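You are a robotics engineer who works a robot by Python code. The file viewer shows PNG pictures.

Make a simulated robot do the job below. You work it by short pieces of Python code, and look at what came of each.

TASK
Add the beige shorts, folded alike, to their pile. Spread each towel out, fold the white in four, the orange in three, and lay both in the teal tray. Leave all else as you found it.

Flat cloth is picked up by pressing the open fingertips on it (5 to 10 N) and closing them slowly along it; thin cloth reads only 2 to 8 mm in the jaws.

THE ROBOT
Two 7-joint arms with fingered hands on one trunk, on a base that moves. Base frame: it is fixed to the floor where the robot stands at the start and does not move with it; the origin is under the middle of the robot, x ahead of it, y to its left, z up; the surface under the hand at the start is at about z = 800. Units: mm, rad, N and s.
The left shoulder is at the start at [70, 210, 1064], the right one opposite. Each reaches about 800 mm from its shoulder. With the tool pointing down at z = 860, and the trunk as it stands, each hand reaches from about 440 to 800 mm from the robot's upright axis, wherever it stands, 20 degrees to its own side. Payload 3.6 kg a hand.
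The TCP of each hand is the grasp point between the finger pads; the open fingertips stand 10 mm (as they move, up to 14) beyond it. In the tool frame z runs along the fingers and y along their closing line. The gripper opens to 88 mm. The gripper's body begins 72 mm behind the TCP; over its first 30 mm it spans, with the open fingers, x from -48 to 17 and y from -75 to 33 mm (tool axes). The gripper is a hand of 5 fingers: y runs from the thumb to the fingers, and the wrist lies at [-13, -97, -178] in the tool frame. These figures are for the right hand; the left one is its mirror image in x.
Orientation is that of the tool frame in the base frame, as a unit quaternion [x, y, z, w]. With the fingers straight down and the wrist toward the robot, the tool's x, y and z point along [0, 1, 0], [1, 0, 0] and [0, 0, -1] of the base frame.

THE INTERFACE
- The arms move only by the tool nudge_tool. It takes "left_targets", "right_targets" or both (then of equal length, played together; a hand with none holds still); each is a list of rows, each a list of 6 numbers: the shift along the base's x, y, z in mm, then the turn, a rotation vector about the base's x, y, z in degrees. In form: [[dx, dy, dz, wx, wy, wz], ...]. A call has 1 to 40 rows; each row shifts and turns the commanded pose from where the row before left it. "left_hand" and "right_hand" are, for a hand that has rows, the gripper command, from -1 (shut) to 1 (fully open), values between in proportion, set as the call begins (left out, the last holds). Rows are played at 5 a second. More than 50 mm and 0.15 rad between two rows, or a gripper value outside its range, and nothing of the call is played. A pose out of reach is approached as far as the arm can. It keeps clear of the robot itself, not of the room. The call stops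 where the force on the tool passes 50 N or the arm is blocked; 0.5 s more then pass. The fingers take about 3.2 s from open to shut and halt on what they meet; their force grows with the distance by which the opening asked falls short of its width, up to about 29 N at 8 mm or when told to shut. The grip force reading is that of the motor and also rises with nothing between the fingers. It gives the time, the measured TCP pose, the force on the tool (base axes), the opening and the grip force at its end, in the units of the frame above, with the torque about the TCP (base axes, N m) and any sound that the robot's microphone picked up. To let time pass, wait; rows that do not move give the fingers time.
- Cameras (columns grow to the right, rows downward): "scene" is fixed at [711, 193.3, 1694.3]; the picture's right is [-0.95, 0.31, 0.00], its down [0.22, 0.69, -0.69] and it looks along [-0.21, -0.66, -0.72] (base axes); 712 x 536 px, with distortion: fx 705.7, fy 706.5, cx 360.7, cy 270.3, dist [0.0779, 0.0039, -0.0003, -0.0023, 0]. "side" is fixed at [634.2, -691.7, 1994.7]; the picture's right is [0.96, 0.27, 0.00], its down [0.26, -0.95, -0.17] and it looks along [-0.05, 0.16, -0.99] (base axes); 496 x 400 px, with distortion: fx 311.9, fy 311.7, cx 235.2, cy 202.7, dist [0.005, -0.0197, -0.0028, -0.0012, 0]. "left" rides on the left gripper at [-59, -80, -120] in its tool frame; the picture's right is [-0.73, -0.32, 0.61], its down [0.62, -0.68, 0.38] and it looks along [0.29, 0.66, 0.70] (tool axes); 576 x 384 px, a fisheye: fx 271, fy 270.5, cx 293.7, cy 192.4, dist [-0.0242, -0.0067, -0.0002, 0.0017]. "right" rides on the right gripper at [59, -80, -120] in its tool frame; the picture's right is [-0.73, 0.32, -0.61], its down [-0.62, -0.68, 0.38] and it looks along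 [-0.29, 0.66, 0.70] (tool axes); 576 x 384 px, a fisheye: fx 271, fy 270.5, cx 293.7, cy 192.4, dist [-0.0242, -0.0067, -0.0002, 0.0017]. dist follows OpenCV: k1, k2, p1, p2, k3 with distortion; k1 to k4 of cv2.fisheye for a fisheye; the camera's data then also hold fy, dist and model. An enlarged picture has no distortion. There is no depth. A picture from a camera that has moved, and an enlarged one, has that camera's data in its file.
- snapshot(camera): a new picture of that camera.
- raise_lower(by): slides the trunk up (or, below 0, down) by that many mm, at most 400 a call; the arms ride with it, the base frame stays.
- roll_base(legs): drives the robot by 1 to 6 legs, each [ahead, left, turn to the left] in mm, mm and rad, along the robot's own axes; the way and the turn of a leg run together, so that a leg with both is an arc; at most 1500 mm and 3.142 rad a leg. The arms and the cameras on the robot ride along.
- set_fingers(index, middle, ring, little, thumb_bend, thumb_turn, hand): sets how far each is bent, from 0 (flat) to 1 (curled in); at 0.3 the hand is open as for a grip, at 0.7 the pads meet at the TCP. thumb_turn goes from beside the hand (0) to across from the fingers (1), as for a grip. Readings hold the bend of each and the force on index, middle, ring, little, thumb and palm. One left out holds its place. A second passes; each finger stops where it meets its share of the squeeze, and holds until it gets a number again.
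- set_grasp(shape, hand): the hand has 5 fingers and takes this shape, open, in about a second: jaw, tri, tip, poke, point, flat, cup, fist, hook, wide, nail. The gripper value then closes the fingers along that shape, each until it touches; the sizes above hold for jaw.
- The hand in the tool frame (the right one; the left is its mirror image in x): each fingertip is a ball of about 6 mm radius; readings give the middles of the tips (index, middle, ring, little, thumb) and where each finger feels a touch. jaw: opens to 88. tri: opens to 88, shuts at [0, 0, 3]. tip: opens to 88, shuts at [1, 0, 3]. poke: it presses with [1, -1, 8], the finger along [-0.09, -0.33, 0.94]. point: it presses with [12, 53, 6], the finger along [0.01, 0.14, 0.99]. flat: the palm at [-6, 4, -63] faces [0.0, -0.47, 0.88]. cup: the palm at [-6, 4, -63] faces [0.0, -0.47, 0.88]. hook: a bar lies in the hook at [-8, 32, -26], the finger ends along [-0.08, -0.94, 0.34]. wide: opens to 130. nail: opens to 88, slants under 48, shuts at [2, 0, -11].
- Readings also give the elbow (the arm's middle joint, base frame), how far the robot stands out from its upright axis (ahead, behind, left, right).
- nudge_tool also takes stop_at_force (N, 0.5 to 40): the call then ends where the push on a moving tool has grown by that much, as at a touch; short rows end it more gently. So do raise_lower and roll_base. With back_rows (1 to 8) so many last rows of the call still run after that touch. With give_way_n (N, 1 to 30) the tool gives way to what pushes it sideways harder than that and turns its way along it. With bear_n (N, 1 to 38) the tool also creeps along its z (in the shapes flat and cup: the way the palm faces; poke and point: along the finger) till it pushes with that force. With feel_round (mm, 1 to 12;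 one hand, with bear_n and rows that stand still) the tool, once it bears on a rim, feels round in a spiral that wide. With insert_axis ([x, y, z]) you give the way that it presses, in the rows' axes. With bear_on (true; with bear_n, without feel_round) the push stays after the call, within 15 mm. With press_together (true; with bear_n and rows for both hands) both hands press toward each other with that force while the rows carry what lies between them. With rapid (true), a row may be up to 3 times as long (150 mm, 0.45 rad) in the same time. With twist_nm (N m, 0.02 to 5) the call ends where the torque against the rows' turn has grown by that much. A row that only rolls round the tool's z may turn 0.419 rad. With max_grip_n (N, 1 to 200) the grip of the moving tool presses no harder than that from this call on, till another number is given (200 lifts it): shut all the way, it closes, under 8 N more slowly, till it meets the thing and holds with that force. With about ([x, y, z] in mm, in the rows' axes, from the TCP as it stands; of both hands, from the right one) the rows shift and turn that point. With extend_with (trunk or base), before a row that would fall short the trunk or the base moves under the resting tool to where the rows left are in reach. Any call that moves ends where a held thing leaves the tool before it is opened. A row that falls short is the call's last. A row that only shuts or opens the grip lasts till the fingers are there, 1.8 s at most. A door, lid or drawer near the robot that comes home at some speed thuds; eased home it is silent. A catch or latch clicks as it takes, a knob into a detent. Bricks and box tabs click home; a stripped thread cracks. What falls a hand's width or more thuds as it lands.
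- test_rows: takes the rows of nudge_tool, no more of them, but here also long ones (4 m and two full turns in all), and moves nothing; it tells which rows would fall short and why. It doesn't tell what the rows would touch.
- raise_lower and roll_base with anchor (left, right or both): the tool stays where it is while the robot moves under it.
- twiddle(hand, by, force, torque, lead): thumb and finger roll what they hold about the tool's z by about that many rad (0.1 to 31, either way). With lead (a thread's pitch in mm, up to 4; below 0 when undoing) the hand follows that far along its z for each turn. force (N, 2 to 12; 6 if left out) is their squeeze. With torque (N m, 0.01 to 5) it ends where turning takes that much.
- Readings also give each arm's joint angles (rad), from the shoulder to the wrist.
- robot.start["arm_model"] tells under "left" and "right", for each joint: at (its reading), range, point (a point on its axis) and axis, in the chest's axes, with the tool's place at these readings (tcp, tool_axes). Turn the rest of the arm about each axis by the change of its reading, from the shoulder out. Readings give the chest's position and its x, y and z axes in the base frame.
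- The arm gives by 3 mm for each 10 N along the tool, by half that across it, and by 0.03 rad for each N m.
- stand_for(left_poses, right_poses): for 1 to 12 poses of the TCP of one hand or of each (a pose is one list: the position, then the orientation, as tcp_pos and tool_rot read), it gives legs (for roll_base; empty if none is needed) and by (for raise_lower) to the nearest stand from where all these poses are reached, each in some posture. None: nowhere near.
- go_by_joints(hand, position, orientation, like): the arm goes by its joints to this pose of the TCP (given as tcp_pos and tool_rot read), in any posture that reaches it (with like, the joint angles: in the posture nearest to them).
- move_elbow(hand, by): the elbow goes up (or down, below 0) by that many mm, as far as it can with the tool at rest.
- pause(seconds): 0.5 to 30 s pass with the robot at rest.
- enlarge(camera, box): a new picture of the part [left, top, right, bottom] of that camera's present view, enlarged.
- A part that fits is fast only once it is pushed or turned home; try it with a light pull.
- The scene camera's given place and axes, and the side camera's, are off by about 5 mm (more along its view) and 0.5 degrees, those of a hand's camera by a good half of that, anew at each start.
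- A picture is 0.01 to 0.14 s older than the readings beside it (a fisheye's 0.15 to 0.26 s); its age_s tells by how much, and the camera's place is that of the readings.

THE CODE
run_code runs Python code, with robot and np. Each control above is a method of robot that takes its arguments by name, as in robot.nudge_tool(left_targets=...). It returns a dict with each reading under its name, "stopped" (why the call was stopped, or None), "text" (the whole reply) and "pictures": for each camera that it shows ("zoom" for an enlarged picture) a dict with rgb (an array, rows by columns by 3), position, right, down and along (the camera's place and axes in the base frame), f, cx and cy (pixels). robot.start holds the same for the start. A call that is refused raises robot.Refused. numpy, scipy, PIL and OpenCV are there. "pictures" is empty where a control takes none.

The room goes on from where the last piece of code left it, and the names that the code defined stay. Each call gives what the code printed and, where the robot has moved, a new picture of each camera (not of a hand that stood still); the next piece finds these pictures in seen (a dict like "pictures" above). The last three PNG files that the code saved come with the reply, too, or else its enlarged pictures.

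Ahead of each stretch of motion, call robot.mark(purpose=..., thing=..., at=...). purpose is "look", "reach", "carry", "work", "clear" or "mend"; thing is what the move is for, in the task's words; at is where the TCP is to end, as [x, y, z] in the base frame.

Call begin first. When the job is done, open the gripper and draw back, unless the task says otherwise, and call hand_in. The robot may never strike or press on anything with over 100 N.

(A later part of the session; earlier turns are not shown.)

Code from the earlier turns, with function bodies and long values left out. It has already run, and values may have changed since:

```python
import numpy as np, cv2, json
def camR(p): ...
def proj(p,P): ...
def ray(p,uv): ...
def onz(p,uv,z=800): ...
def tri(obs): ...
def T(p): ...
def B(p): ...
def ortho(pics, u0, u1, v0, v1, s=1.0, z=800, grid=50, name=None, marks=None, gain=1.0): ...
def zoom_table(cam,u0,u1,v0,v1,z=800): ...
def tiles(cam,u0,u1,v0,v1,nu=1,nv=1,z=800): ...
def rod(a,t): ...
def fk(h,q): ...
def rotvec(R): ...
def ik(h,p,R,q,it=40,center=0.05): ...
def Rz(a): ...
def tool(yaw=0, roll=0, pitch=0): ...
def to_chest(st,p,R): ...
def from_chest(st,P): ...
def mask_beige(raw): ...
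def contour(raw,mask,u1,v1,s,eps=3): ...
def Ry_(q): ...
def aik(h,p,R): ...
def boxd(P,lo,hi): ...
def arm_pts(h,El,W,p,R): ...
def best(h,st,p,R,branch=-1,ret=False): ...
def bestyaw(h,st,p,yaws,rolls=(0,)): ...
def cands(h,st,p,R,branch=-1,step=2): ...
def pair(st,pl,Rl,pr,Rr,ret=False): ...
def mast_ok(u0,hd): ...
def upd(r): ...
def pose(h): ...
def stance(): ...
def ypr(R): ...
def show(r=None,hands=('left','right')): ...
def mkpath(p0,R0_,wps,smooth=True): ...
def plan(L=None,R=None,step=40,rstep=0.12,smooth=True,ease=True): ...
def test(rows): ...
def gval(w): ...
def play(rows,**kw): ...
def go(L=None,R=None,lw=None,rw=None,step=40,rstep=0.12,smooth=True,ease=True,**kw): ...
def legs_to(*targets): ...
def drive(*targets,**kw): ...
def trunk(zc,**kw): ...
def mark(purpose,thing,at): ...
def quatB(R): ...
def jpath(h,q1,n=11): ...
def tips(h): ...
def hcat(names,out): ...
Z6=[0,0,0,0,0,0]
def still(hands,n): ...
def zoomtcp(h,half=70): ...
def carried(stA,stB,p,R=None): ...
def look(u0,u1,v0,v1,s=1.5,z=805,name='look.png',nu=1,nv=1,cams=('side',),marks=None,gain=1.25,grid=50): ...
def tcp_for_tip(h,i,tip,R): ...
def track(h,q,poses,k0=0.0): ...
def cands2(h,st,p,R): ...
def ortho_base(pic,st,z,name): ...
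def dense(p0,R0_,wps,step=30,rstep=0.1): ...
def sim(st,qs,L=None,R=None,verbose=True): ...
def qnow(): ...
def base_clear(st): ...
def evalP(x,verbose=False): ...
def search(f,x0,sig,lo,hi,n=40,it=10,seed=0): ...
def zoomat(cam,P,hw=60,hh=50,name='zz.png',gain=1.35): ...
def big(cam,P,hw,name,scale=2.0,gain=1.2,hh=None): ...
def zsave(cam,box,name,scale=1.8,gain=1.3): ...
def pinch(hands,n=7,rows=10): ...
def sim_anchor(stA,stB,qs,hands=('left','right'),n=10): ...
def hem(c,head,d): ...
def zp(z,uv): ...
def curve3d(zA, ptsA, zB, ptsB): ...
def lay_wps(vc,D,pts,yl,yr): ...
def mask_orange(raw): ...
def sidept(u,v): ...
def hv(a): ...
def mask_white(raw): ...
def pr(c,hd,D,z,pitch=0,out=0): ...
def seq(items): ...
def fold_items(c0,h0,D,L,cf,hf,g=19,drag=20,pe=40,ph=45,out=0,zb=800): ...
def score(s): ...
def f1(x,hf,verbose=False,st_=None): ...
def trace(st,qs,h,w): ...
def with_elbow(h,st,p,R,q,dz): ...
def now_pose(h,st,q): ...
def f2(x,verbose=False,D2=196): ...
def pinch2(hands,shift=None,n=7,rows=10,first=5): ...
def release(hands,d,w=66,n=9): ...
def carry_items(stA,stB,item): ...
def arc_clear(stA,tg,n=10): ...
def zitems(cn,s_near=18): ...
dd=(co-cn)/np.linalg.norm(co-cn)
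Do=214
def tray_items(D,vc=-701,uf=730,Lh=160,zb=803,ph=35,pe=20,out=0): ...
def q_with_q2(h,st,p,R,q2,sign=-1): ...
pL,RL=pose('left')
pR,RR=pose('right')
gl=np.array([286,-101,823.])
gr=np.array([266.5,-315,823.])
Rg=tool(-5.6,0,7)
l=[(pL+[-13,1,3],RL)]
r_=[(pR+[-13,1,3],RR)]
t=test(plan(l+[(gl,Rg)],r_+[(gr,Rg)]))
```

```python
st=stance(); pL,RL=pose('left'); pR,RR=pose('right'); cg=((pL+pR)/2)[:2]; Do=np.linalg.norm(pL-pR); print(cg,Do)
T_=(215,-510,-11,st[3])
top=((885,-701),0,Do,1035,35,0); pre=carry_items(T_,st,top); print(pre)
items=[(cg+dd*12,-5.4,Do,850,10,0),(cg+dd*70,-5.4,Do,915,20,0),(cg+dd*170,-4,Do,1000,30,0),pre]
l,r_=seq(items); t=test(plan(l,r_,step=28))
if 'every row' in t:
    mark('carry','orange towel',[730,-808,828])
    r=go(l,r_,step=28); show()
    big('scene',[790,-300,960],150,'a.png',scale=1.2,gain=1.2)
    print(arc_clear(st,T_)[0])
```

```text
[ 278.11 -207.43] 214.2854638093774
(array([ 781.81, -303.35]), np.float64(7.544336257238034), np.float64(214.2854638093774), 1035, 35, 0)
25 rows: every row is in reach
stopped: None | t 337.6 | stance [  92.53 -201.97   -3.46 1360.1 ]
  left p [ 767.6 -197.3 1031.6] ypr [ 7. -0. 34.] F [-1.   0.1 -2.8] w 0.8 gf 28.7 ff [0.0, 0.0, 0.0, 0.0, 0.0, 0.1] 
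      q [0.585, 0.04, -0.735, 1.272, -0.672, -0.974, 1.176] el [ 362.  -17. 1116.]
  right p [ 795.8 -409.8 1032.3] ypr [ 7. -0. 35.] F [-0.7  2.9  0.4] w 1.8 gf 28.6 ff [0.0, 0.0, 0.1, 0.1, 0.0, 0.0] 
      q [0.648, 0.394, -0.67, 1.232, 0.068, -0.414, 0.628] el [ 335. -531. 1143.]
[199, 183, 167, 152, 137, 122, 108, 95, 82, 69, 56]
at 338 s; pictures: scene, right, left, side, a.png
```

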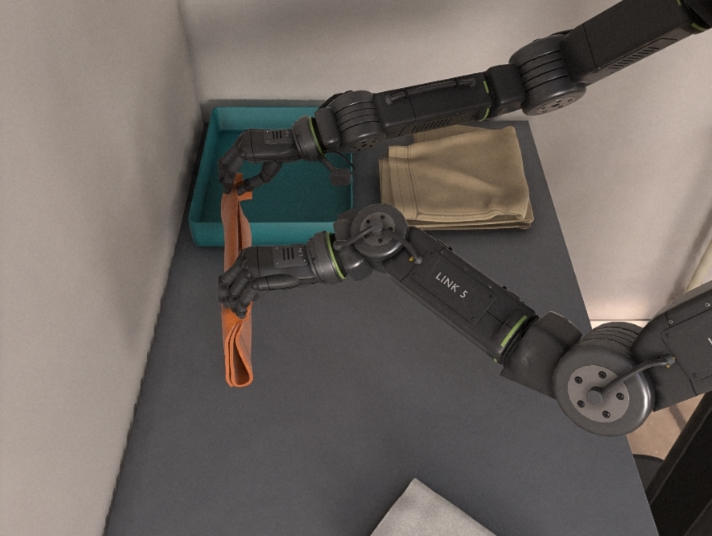

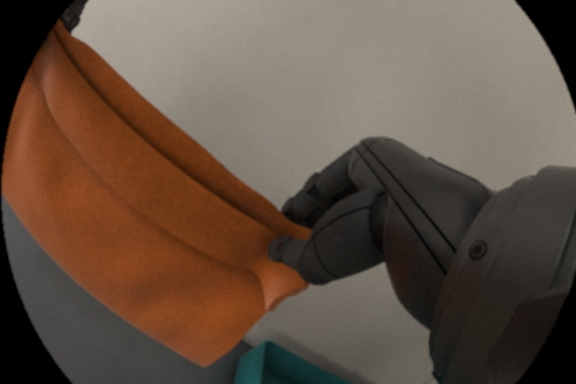

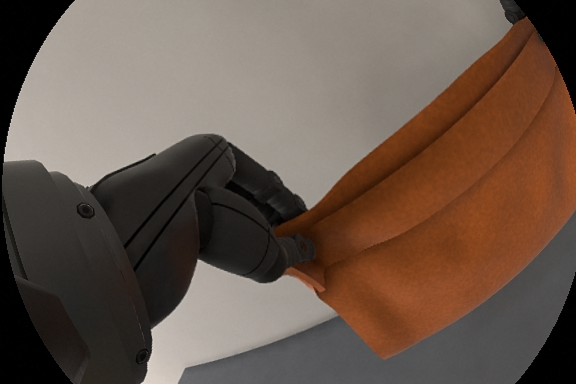

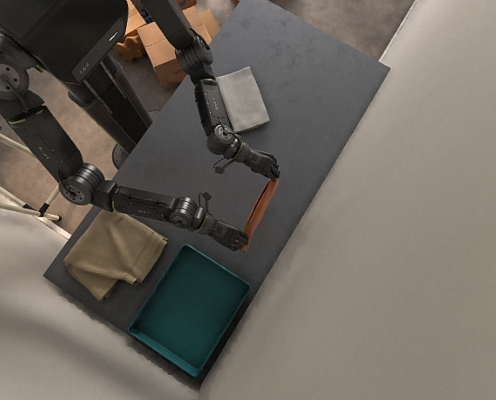

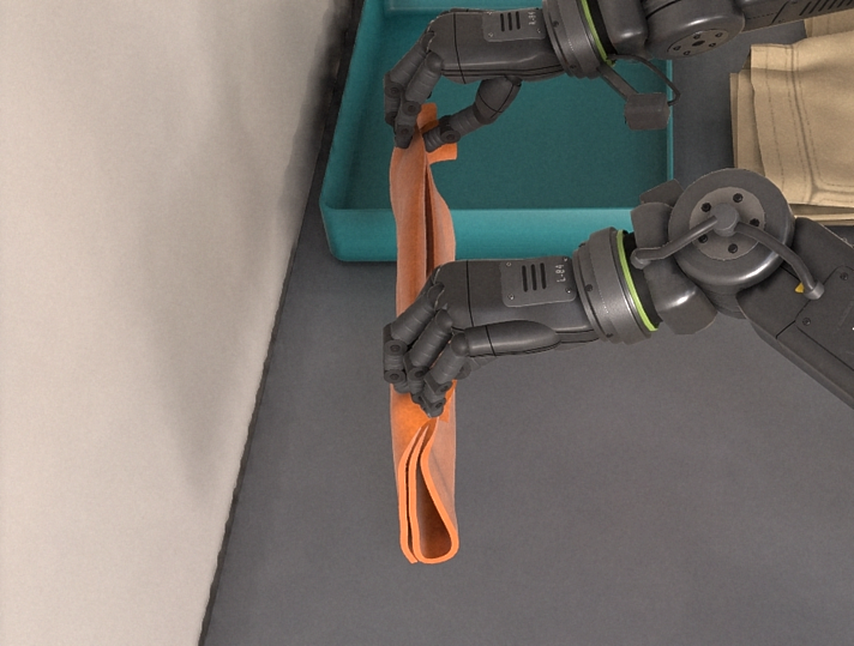

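```python
st=stance(); q0=qnow(); pR,RR=pose('right')
P,Rr,pts,_=fk('right',q0['right']); print(from_chest(st,pts[3]))
for q2 in (0.3,0.2,0.12,0.05,0,-0.1):
    q,e=q_with_q2('right',st,pR,RR,q2); 
    l,r_=seq(tray_items(Do,Lh=145,pe=10)[1:]+[((726,-701),0,Do,845,8,0),((710,-701),0,Do,930,10,0)])
    s=sim(T_,{'left':q0['left'],'right':q},l,r_,verbose=False)
    print(np.round(q,2),np.round(e),np.round(carried(st,T_,e)),{h:[float(s[h][k]) for k in ('err','q2min','q6','q4min','chest','dq','vmin')] for h in ('left','right')},s['right']['el'])
```

```text
[ 335.39 -527.18 1143.48]
[ 0.6   0.3  -0.48  1.2   0.19 -0.41  0.32] [ 331. -504. 1129.] [ 412. -841. 1129.] {'left': [0.0, -0.03, 1.27, 1.03, 104.0, 0.05, -581.0], 'right': [0.0, 0.25, 0.82, 1.01, 138.0, 0.06, -890.0]} [ 300. -890. 1105.]
[ 0.55  0.19 -0.29  1.2   0.28 -0.44  0.03] [ 327. -477. 1117.] [ 412. -813. 1117.] {'left': [0.0, -0.03, 1.27, 1.03, 104.0, 0.05, -581.0], 'right': [0.0, 0.19, 0.87, 1.01, 131.0, 0.06, -847.0]} [ 292. -847. 1081.]
[ 0.53  0.12 -0.18  1.2   0.32 -0.46 -0.14] [ 326. -457. 1112.] [ 413. -794. 1112.] {'left': [0.0, -0.03, 1.27, 1.03, 104.0, 0.05, -581.0], 'right': [0.0, 0.12, 0.91, 1.01, 123.0, 0.06, -821.0]} [ 292. -816. 1070.]
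[ 0.52  0.04 -0.06  1.2   0.36 -0.49 -0.31] [ 326. -437. 1109.] [ 415. -774. 1109.] {'left': [0.0, -0.03, 1.27, 1.03, 104.0, 0.05, -581.0], 'right': [0.0, 0.05, 0.94, 1.01, 116.0, 0.06, -821.0]} [ 294. -785. 1063.]
[ 0.52  0.    0.    1.2   0.37 -0.51 -0.39] [ 326. -427. 1109.] [ 417. -764. 1109.] {'left': [0.0, -0.03, 1.27, 1.03, 104.0, 0.05, -581.0], 'right': [0.0, 0.01, 0.96, 1.01, 112.0, 0.06, -821.0]} [ 297. -770. 1060.]
[ 0.53 -0.11  0.18  1.2   0.39 -0.55 -0.61] [ 330. -397. 1112.] [ 424. -735. 1112.] {'left': [0.0, -0.03, 1.27, 1.03, 104.0, 0.05, -581.0], 'right': [0.0, -0.1, 1.0, 1.01, 101.0, 0.06, -821.0]} [ 308. -727. 1060.]
at 338 s; pictures: none, as the robot has not moved
```

```python
r=upd(robot.move_elbow(hand='right',by=-34)); show(hands=('right',))
e=T(r['right_elbow']); e2=carried(stance(),T_,e); print(e2,r['stands out'])
if e2[1]>-815:
    r=drive(T_[:3]); show()
    raws=look(590,980,-940,-480,1.4,z=860,cams=('side',),name='a.png',gain=1.5)
    big('scene',[850,-700,950],130,'b.png',scale=1.2,gain=1.3)
```

```text
stopped: None | t 340.7 | stance [  92.53 -201.97   -3.46 1360.9 ]
  right p [ 795.8 -409.8 1032.2] ypr [ 7.  0. 35.] F [-0.8  2.  -0.1] w 1.8 gf 29.3 ff [0.0, 0.1, 0.0, 0.0, 0.0, 0.0] 
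      q [0.534, 0.187, -0.288, 1.229, 0.267, -0.454, 0.037] el [ 324. -478. 1114.]
[ 407.99 -814.05 1113.3 ] [740.0, 270.0, 280.0, 320.0]
stopped: None | t 343.1 | stance [ 220.15 -516.92  -11.42 1360.9 ]
  left p [ 882.9 -597.4 1032. ] ypr [-0. -0. 34.] F [ 0.   0.3 -2.1] w 0.8 gf 29.4 ff [0.1, 0.1, 0.0, 0.0, 0.1, 0.0] 
      q [0.581, 0.042, -0.737, 1.272, -0.674, -0.972, 1.178] el [ 506. -367. 1116.]
  right p [ 881.8 -812.  1033.6] ypr [-1. -0. 35.] F [ 0.1  2.4 -0.1] w 1.8 gf 28.9 ff [0.0, 0.1, 0.0, 0.0, 0.0, 0.0] 
      q [0.532, 0.185, -0.288, 1.232, 0.265, -0.454, 0.038] el [ 406. -817. 1114.]
at 344 s; pictures: scene, right, left, side, a.png, b.png
```

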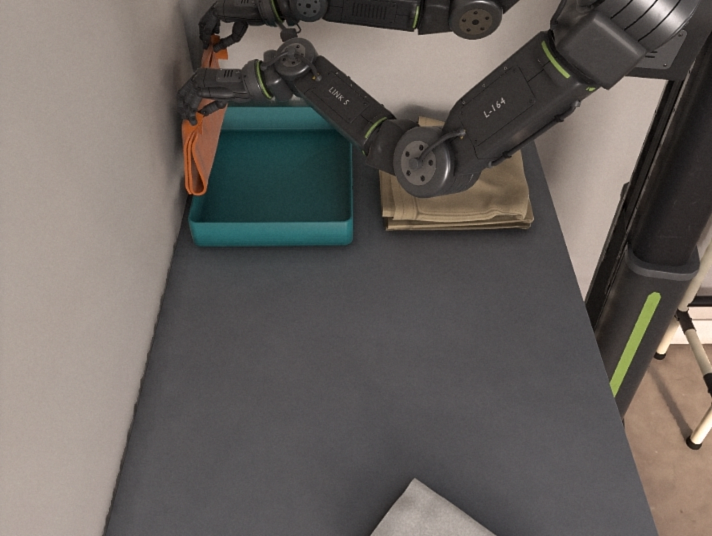

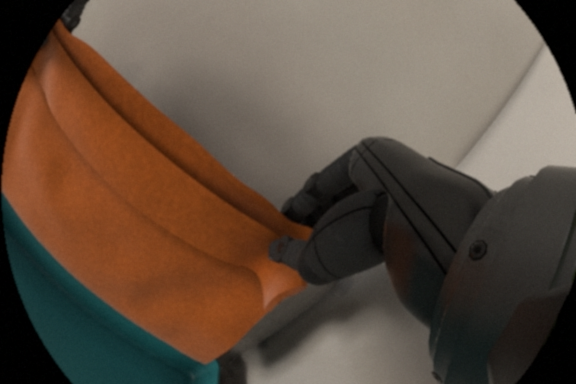

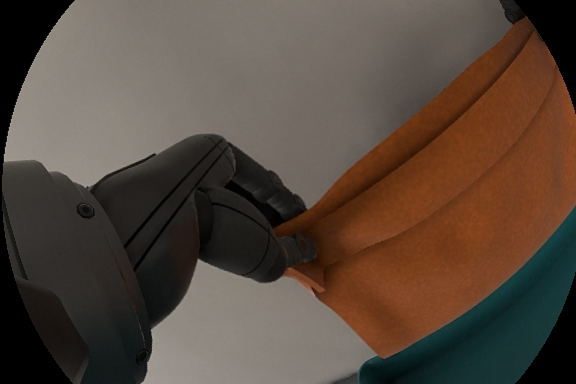

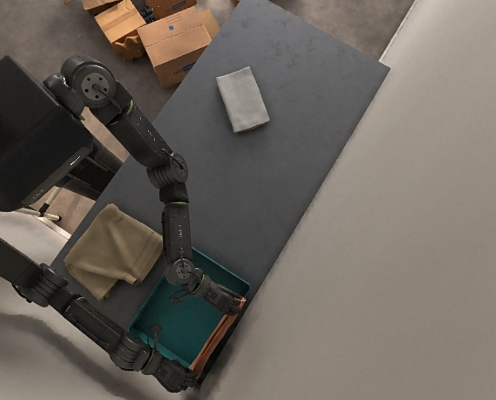

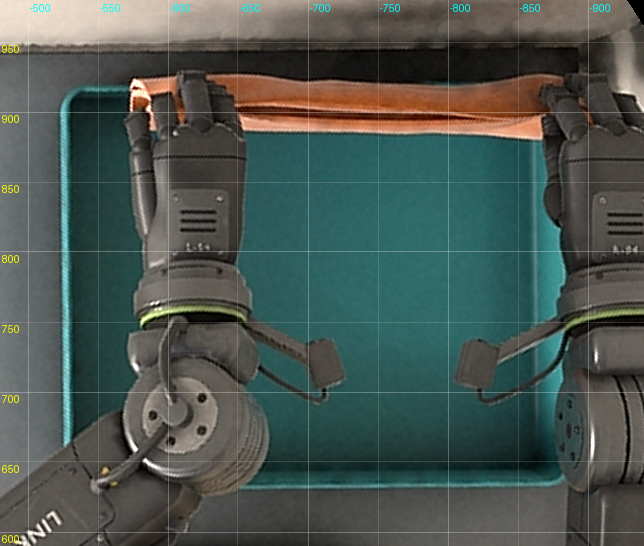

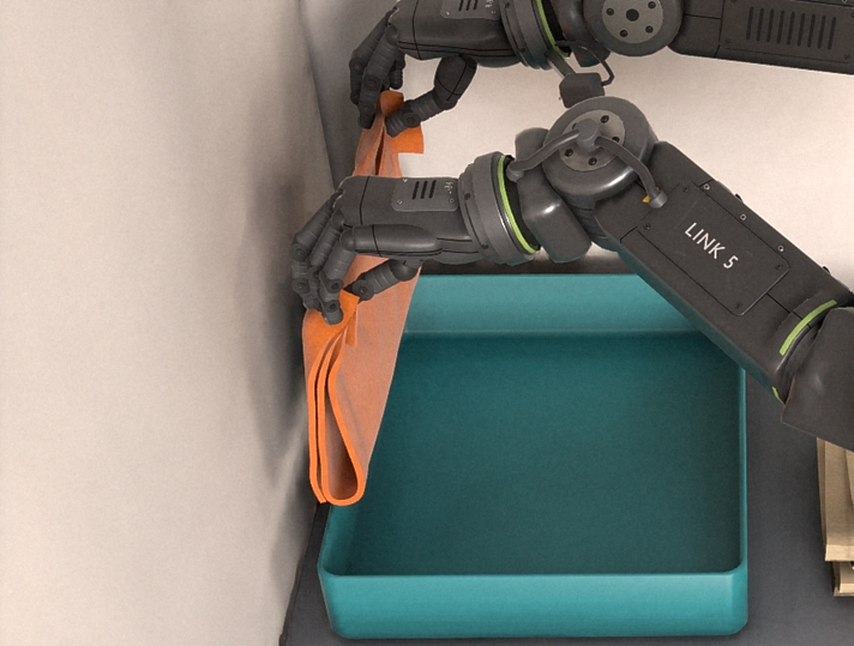

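```python
st=stance(); q0=qnow(); pR,RR=pose('right')
vc=-701
items=[((876,vc),0,Do,985,32,0),((856,vc),0,Do,948,30,0),((805,vc),0,Do,902,24,0),((752,vc),0,Do,857,16,0),((722,vc),0,Do,830,11,0)]
l,r_=seq(items)
trace(st,q0,'right',r_)
for q2 in (0.1,0.05):
    q,e=q_with_q2('right',st,pR,RR,q2); print(np.round(e)); trace(st,{'right':q},'right',r_)
t=test(plan(l,r_,step=22))
```

```text
[ 876. -808.  985.] [ 0.  0. 32.] [ 0.52  0.18 -0.33  1.11  0.29 -0.37  0.03] 0.0 [ 408. -815. 1112.]
[ 856. -808.  948.] [-0.  0. 30.] [ 0.47  0.19 -0.34  1.09  0.29 -0.32  0.03] 0.0 [ 395. -814. 1104.]
[ 805. -808.  902.] [-0.  0. 24.] [ 0.34  0.22 -0.33  1.19  0.27 -0.39  0.05] 0.0 [ 358. -817. 1086.]
[ 752. -808.  857.] [-0.  0. 16.] [ 0.23  0.25 -0.34  1.25  0.26 -0.48  0.07] 0.0 [ 327. -821. 1077.]
[ 722. -808.  830.] [-0.  0. 11.] [ 0.19  0.27 -0.35  1.25  0.27 -0.52  0.08] 0.0 [ 314. -823. 1074.]
[ 410. -798. 1108.]
[ 876. -808.  985.] [-0.  0. 32.] [ 0.5   0.12 -0.23  1.11  0.34 -0.39 -0.14] 0.0 [ 409. -799. 1108.]
[ 856. -808.  948.] [-0.  0. 30.] [ 0.45  0.14 -0.25  1.09  0.36 -0.34 -0.14] 0.0 [ 395. -801. 1100.]
[ 805. -808.  902.] [-0.  0. 24.] [ 0.32  0.16 -0.23  1.19  0.33 -0.41 -0.11] 0.0 [ 358. -801. 1082.]
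[ 752. -808.  857.] [-0.  0. 16.] [ 0.21  0.18 -0.23  1.25  0.3  -0.5  -0.09] 0.0 [ 326. -802. 1072.]
[ 722. -808.  830.] [-0.  0. 11.] [ 0.17  0.2  -0.24  1.25  0.29 -0.55 -0.07] 0.0 [ 313. -803. 1069.]
[ 411. -788. 1106.]
[ 876. -808.  985.] [-0. -0. 32.] [ 0.5   0.09 -0.17  1.11  0.37 -0.4  -0.23] 0.0 [ 409. -791. 1106.]
[ 856. -808.  948.] [-0.  0. 30.] [ 0.45  0.11 -0.19  1.09  0.39 -0.35 -0.23] 0.0 [ 395. -793. 1098.]
[ 805. -808.  902.] [-0.  0. 24.] [ 0.31  0.13 -0.18  1.19  0.35 -0.42 -0.2 ] 0.0 [ 358. -792. 1080.]
[ 752. -808.  857.] [-0.  0. 16.] [ 0.21  0.14 -0.17  1.25  0.31 -0.51 -0.17] 0.0 [ 327. -792. 1070.]
[ 722. -808.  830.] [-0.  0. 11.] [ 0.16  0.16 -0.18  1.25  0.3  -0.56 -0.15] 0.0 [ 313. -793. 1066.]
14 rows: every row is in reach
at 345 s; pictures: scene, side
```

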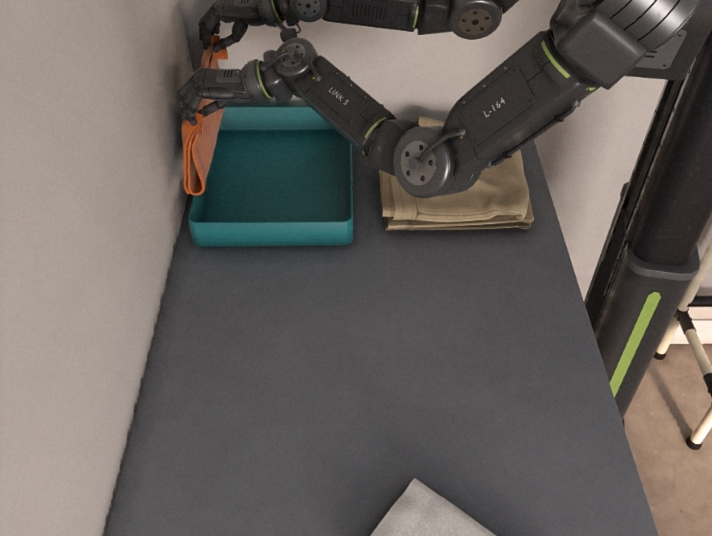

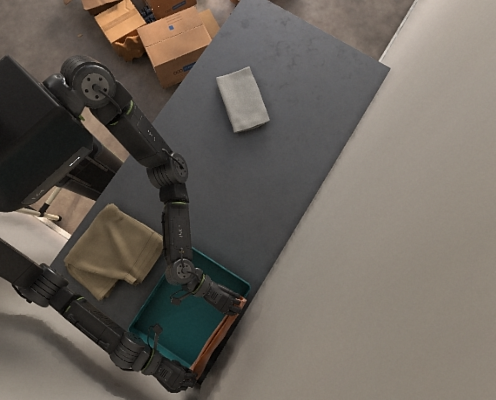

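```python
items=[((875,vc),0,Do,985,32,0),((858,vc),0,Do,950,30,0),((806,vc),0,Do,903,24,0),((752,vc),0,Do,857,17,0),((721,vc),0,Do,831,12,0)]
l,r_=seq(items); mark('carry','orange towel',r_[-1][0])
r=go(l,r_,step=22); show()
raws=look(610,940,-900,-500,1.8,z=812,cams=('side',),name='a.png',gain=1.5)
big('scene',[770,-700,830],105,'b.png',scale=1.4,gain=1.3)
zoomtcp('left',130); zoomtcp('right',130); hcat(['left_z.png','right_z.png'],'zz.png')
```

```text
stopped: None | t 348.8 | stance [ 220.12 -517.14  -11.42 1361.4 ]
  left p [ 721.4 -596.9  831.8] ypr [-0.  0. 12.] F [-0.6 -0.6  1.6] w 0.2 gf 28.7 ff [0.0, 0.0, 0.1, 0.0, 0.1, 0.0] 
      q [0.258, 0.0, -0.782, 1.19, -0.642, -0.963, 1.269] el [ 416. -362. 1070.]
  right p [ 721.5 -810.5  830.9] ypr [ 0.  0. 12.] F [0.9 0.3 2.1] w 1.8 gf 28.8 ff [0.0, 0.1, 0.0, 0.0, 0.0, 0.0] 
      q [0.19, 0.264, -0.33, 1.248, 0.286, -0.499, 0.042] el [ 309. -821. 1073.]
at 349 s; pictures: scene, right, left, side, a.png, b.png, zz.png
```

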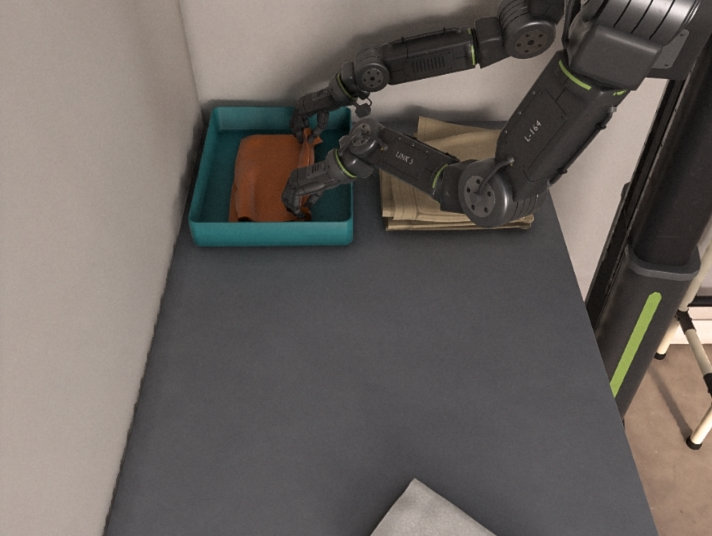

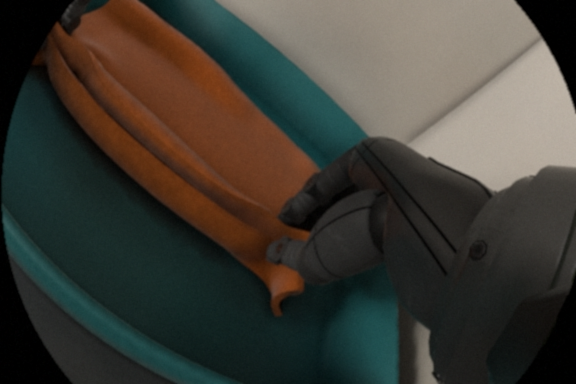

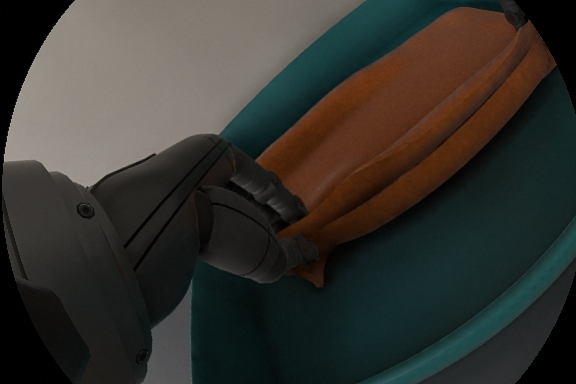

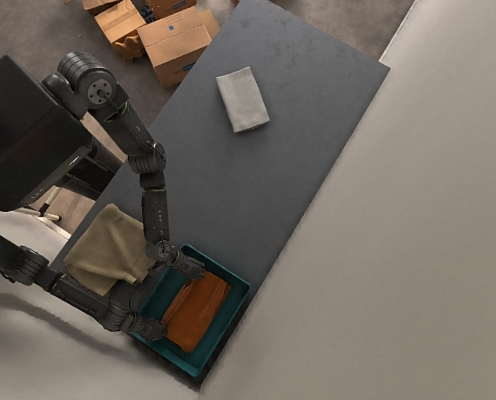

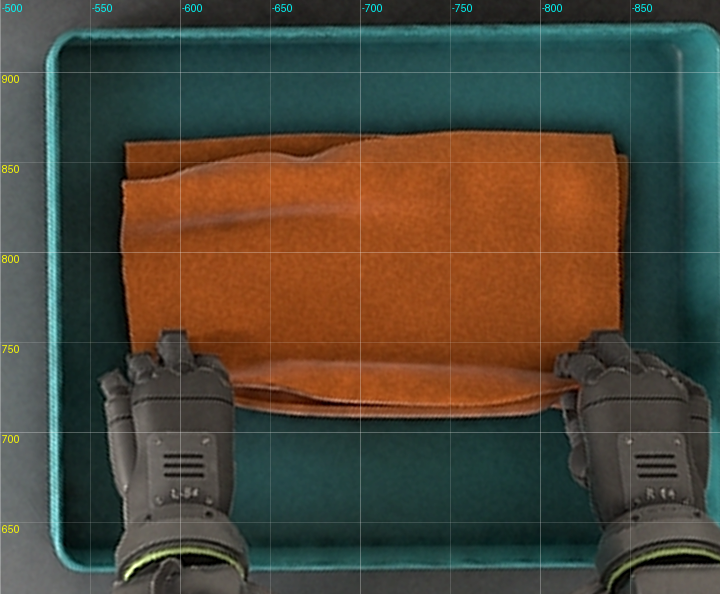

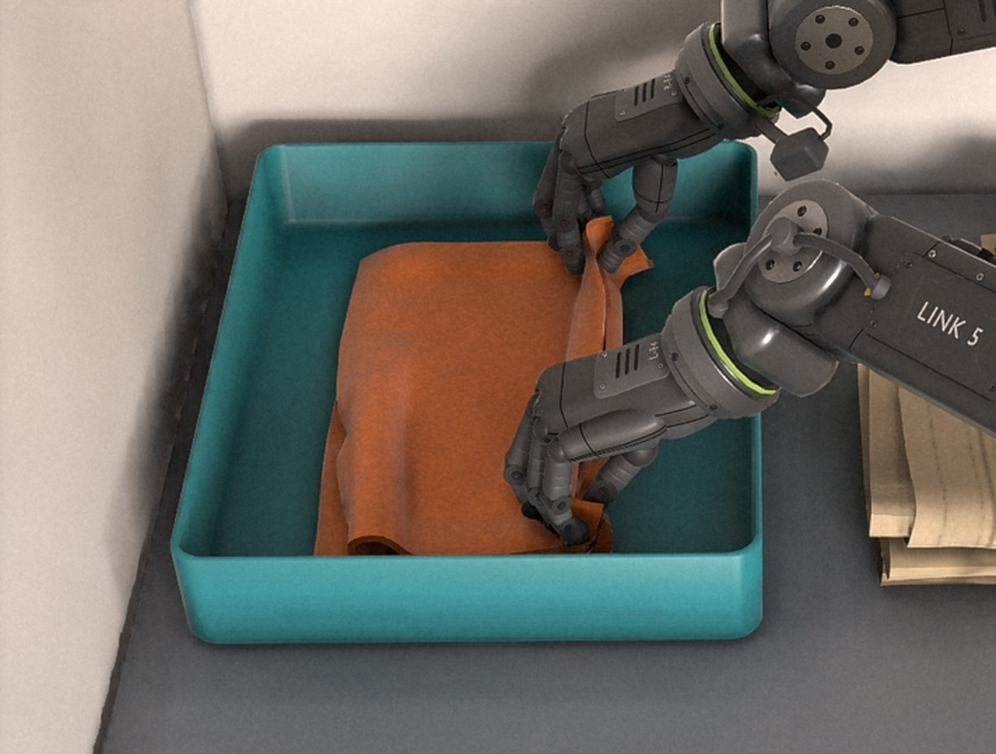

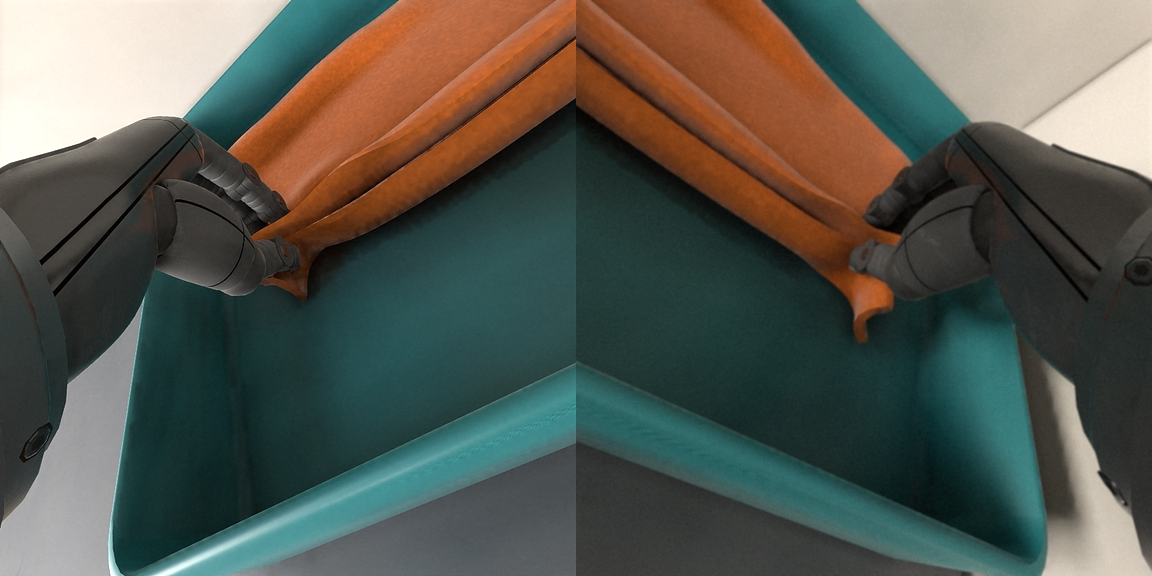

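```python
l,r_=seq([((722,vc),0,Do,830,-4,0),((729,vc),0,Do,824,2,0)])
t=test(plan(l,r_,step=6,rstep=0.1))
if 'every row' in t:
    mark('carry','orange towel',r_[-1][0])
    r=go(l,r_,step=6,rstep=0.1); show()
    zoomtcp('left',130); zoomtcp('right',130); hcat(['left_z.png','right_z.png'],'zz.png')
    big('scene',[770,-700,830],105,'b.png',scale=1.4,gain=1.3)
```

```text
5 rows: every row is in reach
stopped: None | t 350.5 | stance [ 220.12 -517.14  -11.42 1361.4 ]
  left p [ 727.8 -594.5  826.4] ypr [ 0. -0.  2.] F [-3.7 -0.1  8.9] w 0.0 gf 29.2 ff [0.0, 0.1, 0.0, 0.0, 0.0, 0.0] 
      q [0.337, -0.012, -0.733, 1.131, -0.377, -1.007, 1.098] el [ 439. -370. 1079.]
  right p [ 727.9 -807.6  826.6] ypr [-0. -0.  2.] F [-2.2  1.   6.5] w 1.5 gf 29.4 ff [0.1, 0.0, 0.1, 0.1, 0.0, 0.1] 
      q [0.311, 0.229, -0.358, 1.15, 0.288, -0.709, 0.044] el [ 345. -817. 1083.]
at 350 s; pictures: scene, right, left, side, zz.png, b.png
```

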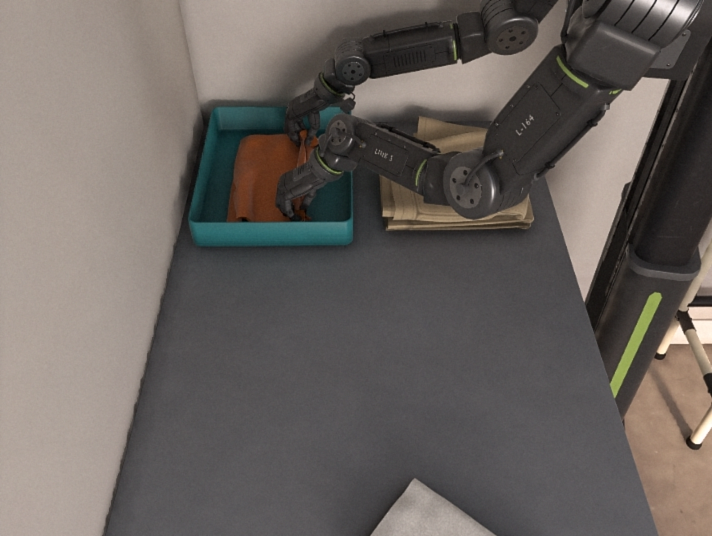

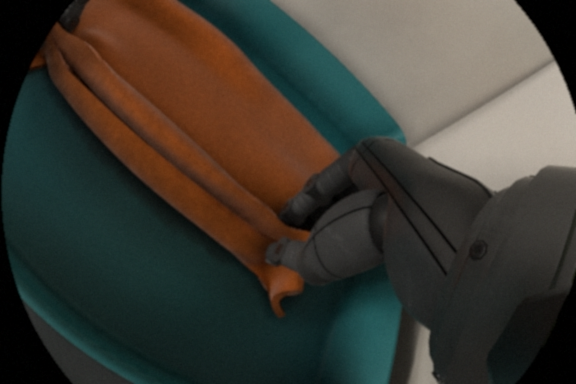

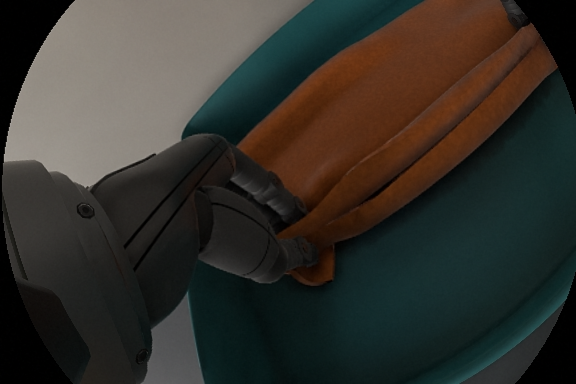

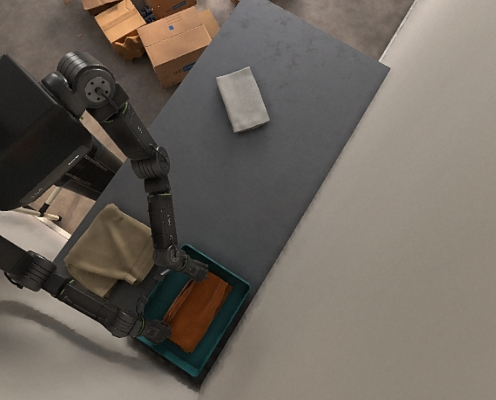

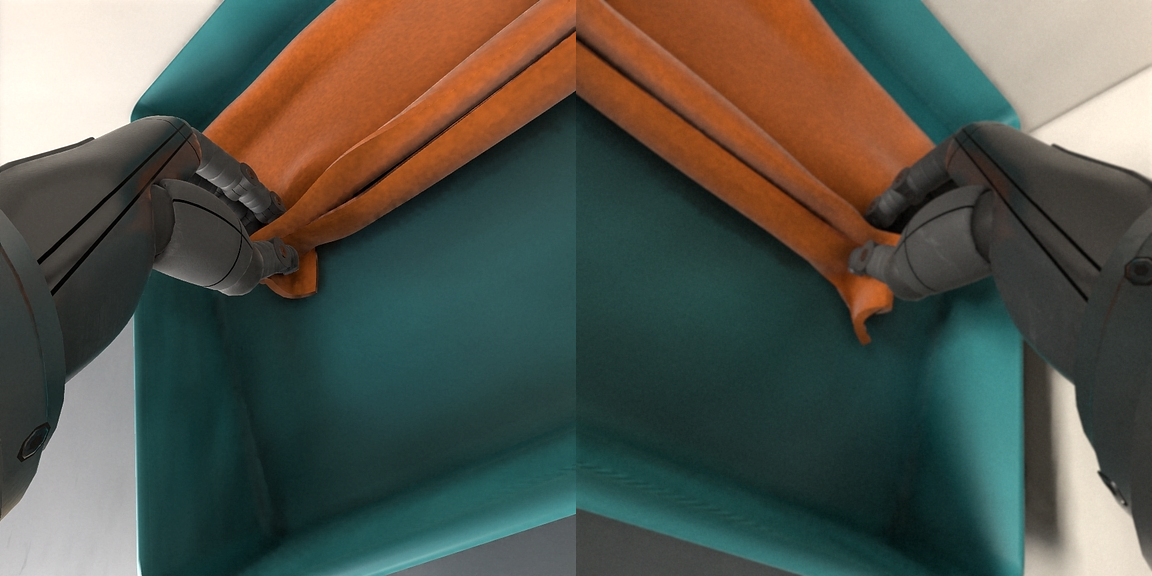

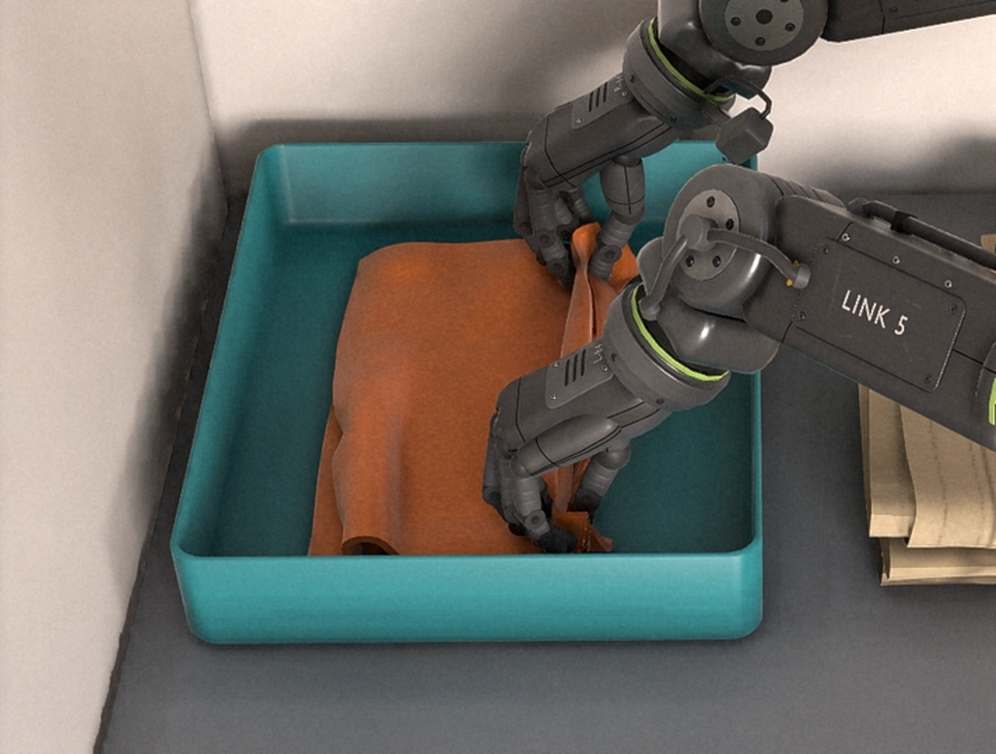

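```python
rows=plan(*seq([((727,vc),0,Do,826.5,8,0)]),rstep=0.03,ease=False)
for k in rows: rows[k]=rows[k]+[Z6]*5
mark('clear','orange towel',[727,-808,826])
r=play(rows,bear_n=3,left_hand=gval(54),right_hand=gval(54)); show()
print(np.round(tips('left')),np.round(tips('right')))
raws=look(610,940,-900,-500,1.8,z=815,cams=('side',),name='a.png',gain=1.5)
big('scene',[770,-700,830],105,'b.png',scale=1.4,gain=1.3)
zoomtcp('left',130); zoomtcp('right',130); hcat(['left_z.png','right_z.png'],'zz.png')
```

```text
stopped: None | t 353.0 | stance [ 220.12 -517.14  -11.42 1361.3 ]
  left p [ 729.  -592.9  820. ] ypr [0. 0. 8.] F [-1.  -0.1  0.7] w 53.5 gf 0.0 ff [0.0, 0.0, 0.1, 0.0, 0.0, 0.0] 
      q [0.3, -0.009, -0.768, 1.119, -0.557, -0.948, 1.234] el [ 427. -367. 1075.]
  right p [ 727.9 -809.2  822.4] ypr [-0. -0.  8.] F [0.6 1.3 2.4] w 29.5 gf 0.7 ff [0.1, 0.1, 0.0, 0.1, 0.1, 0.0] 
      q [0.248, 0.239, -0.344, 1.176, 0.279, -0.562, 0.04] el [ 327. -817. 1077.]
[[ 762. -598.  822.]
 [ 763. -584.  821.]
 [ 761. -570.  825.]
 [ 763. -556.  835.]
 [ 695. -593.  813.]] [[ 748. -804.  823.]
 [ 751. -819.  823.]
 [ 745. -833.  825.]
 [ 745. -845.  835.]
 [ 709. -808.  818.]]
at 353 s; pictures: scene, right, left, side, a.png, b.png, zz.png
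```

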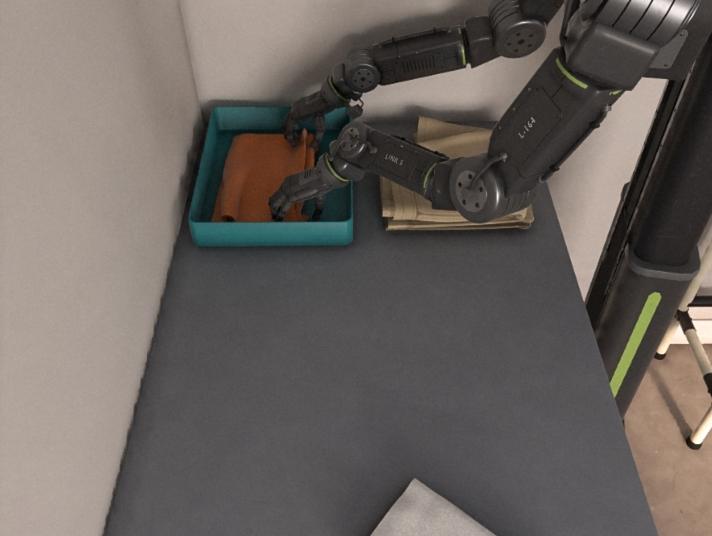

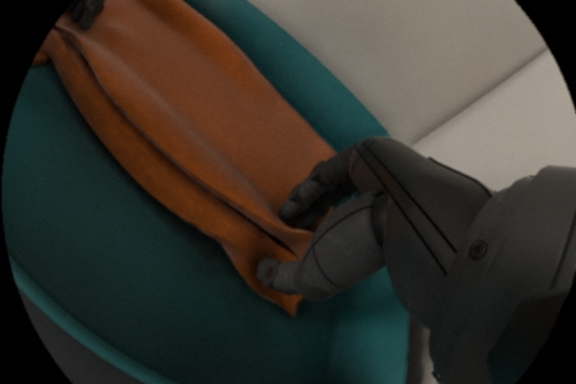

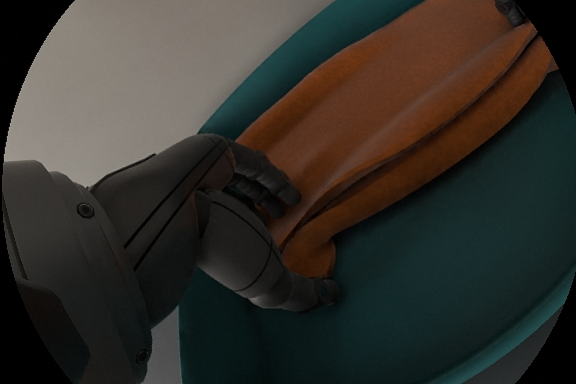

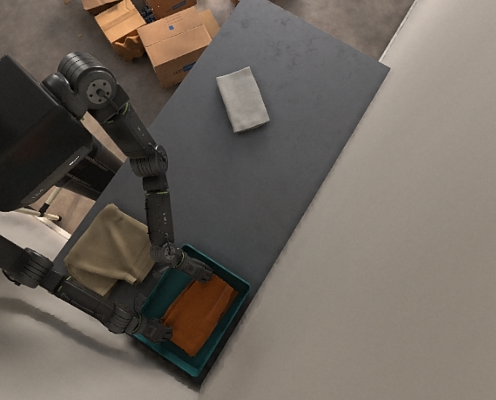

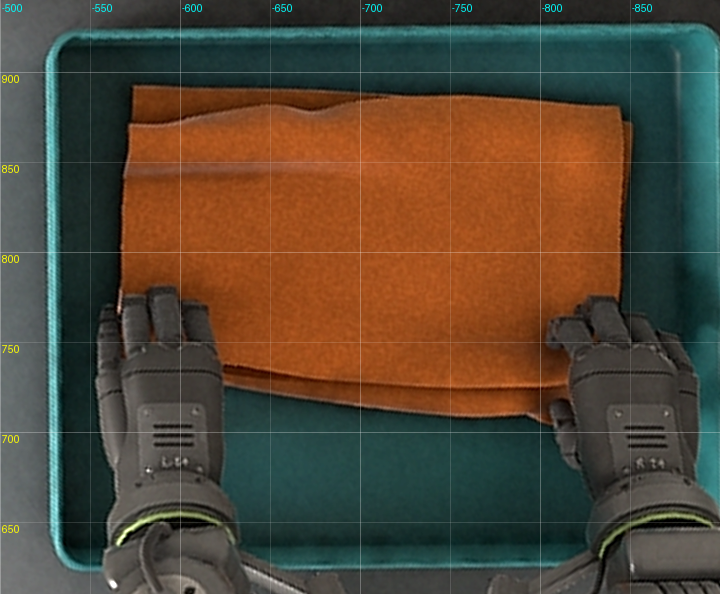

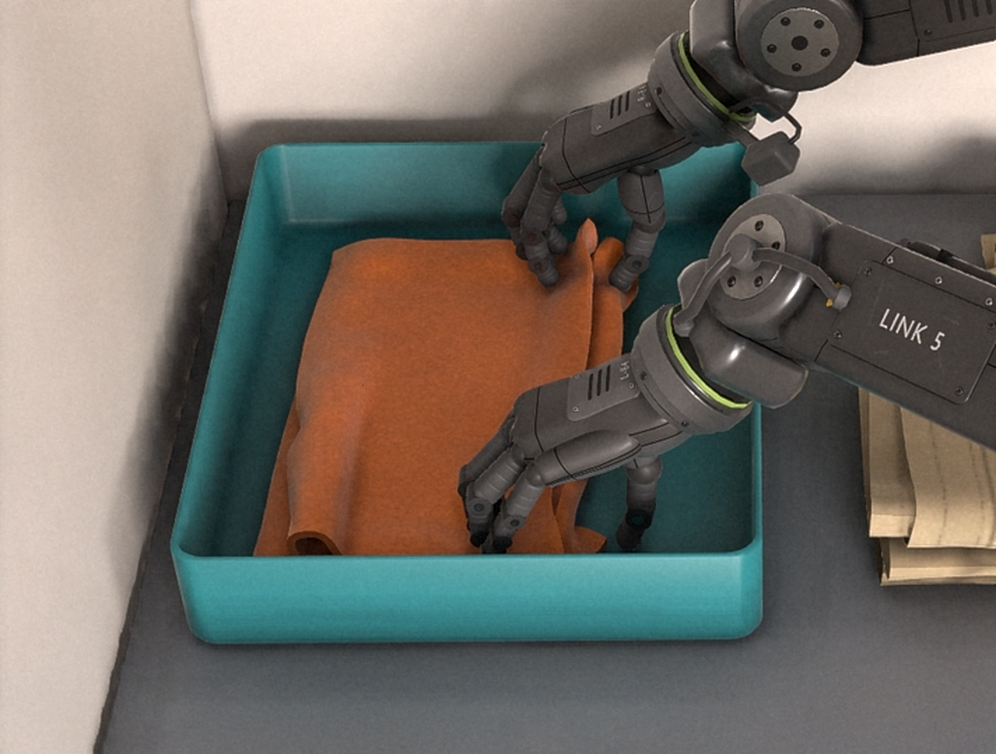

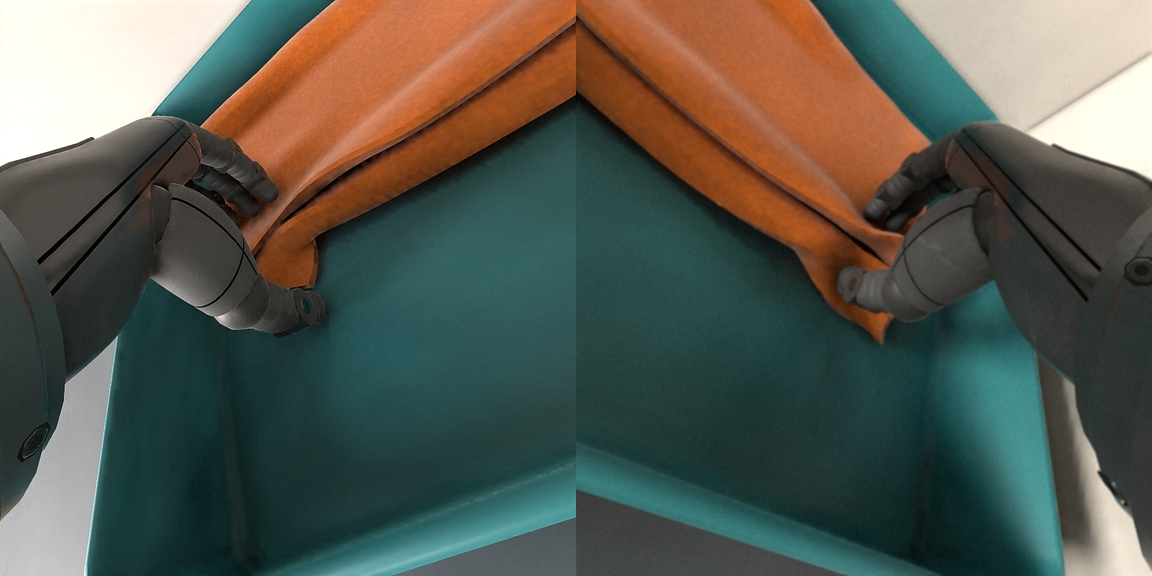

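```python
show()
zsave('left',[255,160,385,320],'a.png',1.3,2.0); zsave('right',[190,160,330,335],'b.png',1.3,2.0); hcat(['a.png','b.png'],'ab.png')
rl=look(660,800,-870,-540,2,z=808,cams=('left','right'),name='c.png',gain=2,marks=tips('left')+tips('right'))
big('scene',[725,-600,815],30,'a.png',scale=1.0,gain=1.7); big('scene',[725,-810,815],30,'b.png',scale=1.0,gain=1.7); hcat(['a.png','b.png'],'d.png')
```

```text
stopped: None | t 353.0 | stance [ 220.12 -517.14  -11.42 1361.3 ]
  left p [ 729.  -592.9  820. ] ypr [0. 0. 8.] F [-1.  -0.1  0.7] w 53.5 gf 0.0 ff [0.0, 0.0, 0.1, 0.0, 0.0, 0.0] 
      q [0.3, -0.009, -0.768, 1.119, -0.557, -0.948, 1.234] el [ 427. -367. 1075.]
  right p [ 727.9 -809.2  822.4] ypr [-0. -0.  8.] F [0.6 1.3 2.4] w 29.5 gf 0.7 ff [0.1, 0.1, 0.0, 0.1, 0.1, 0.0] 
      q [0.248, 0.239, -0.344, 1.176, 0.279, -0.562, 0.04] el [ 327. -817. 1077.]
at 353 s; pictures: ab.png, c.png, d.png
```

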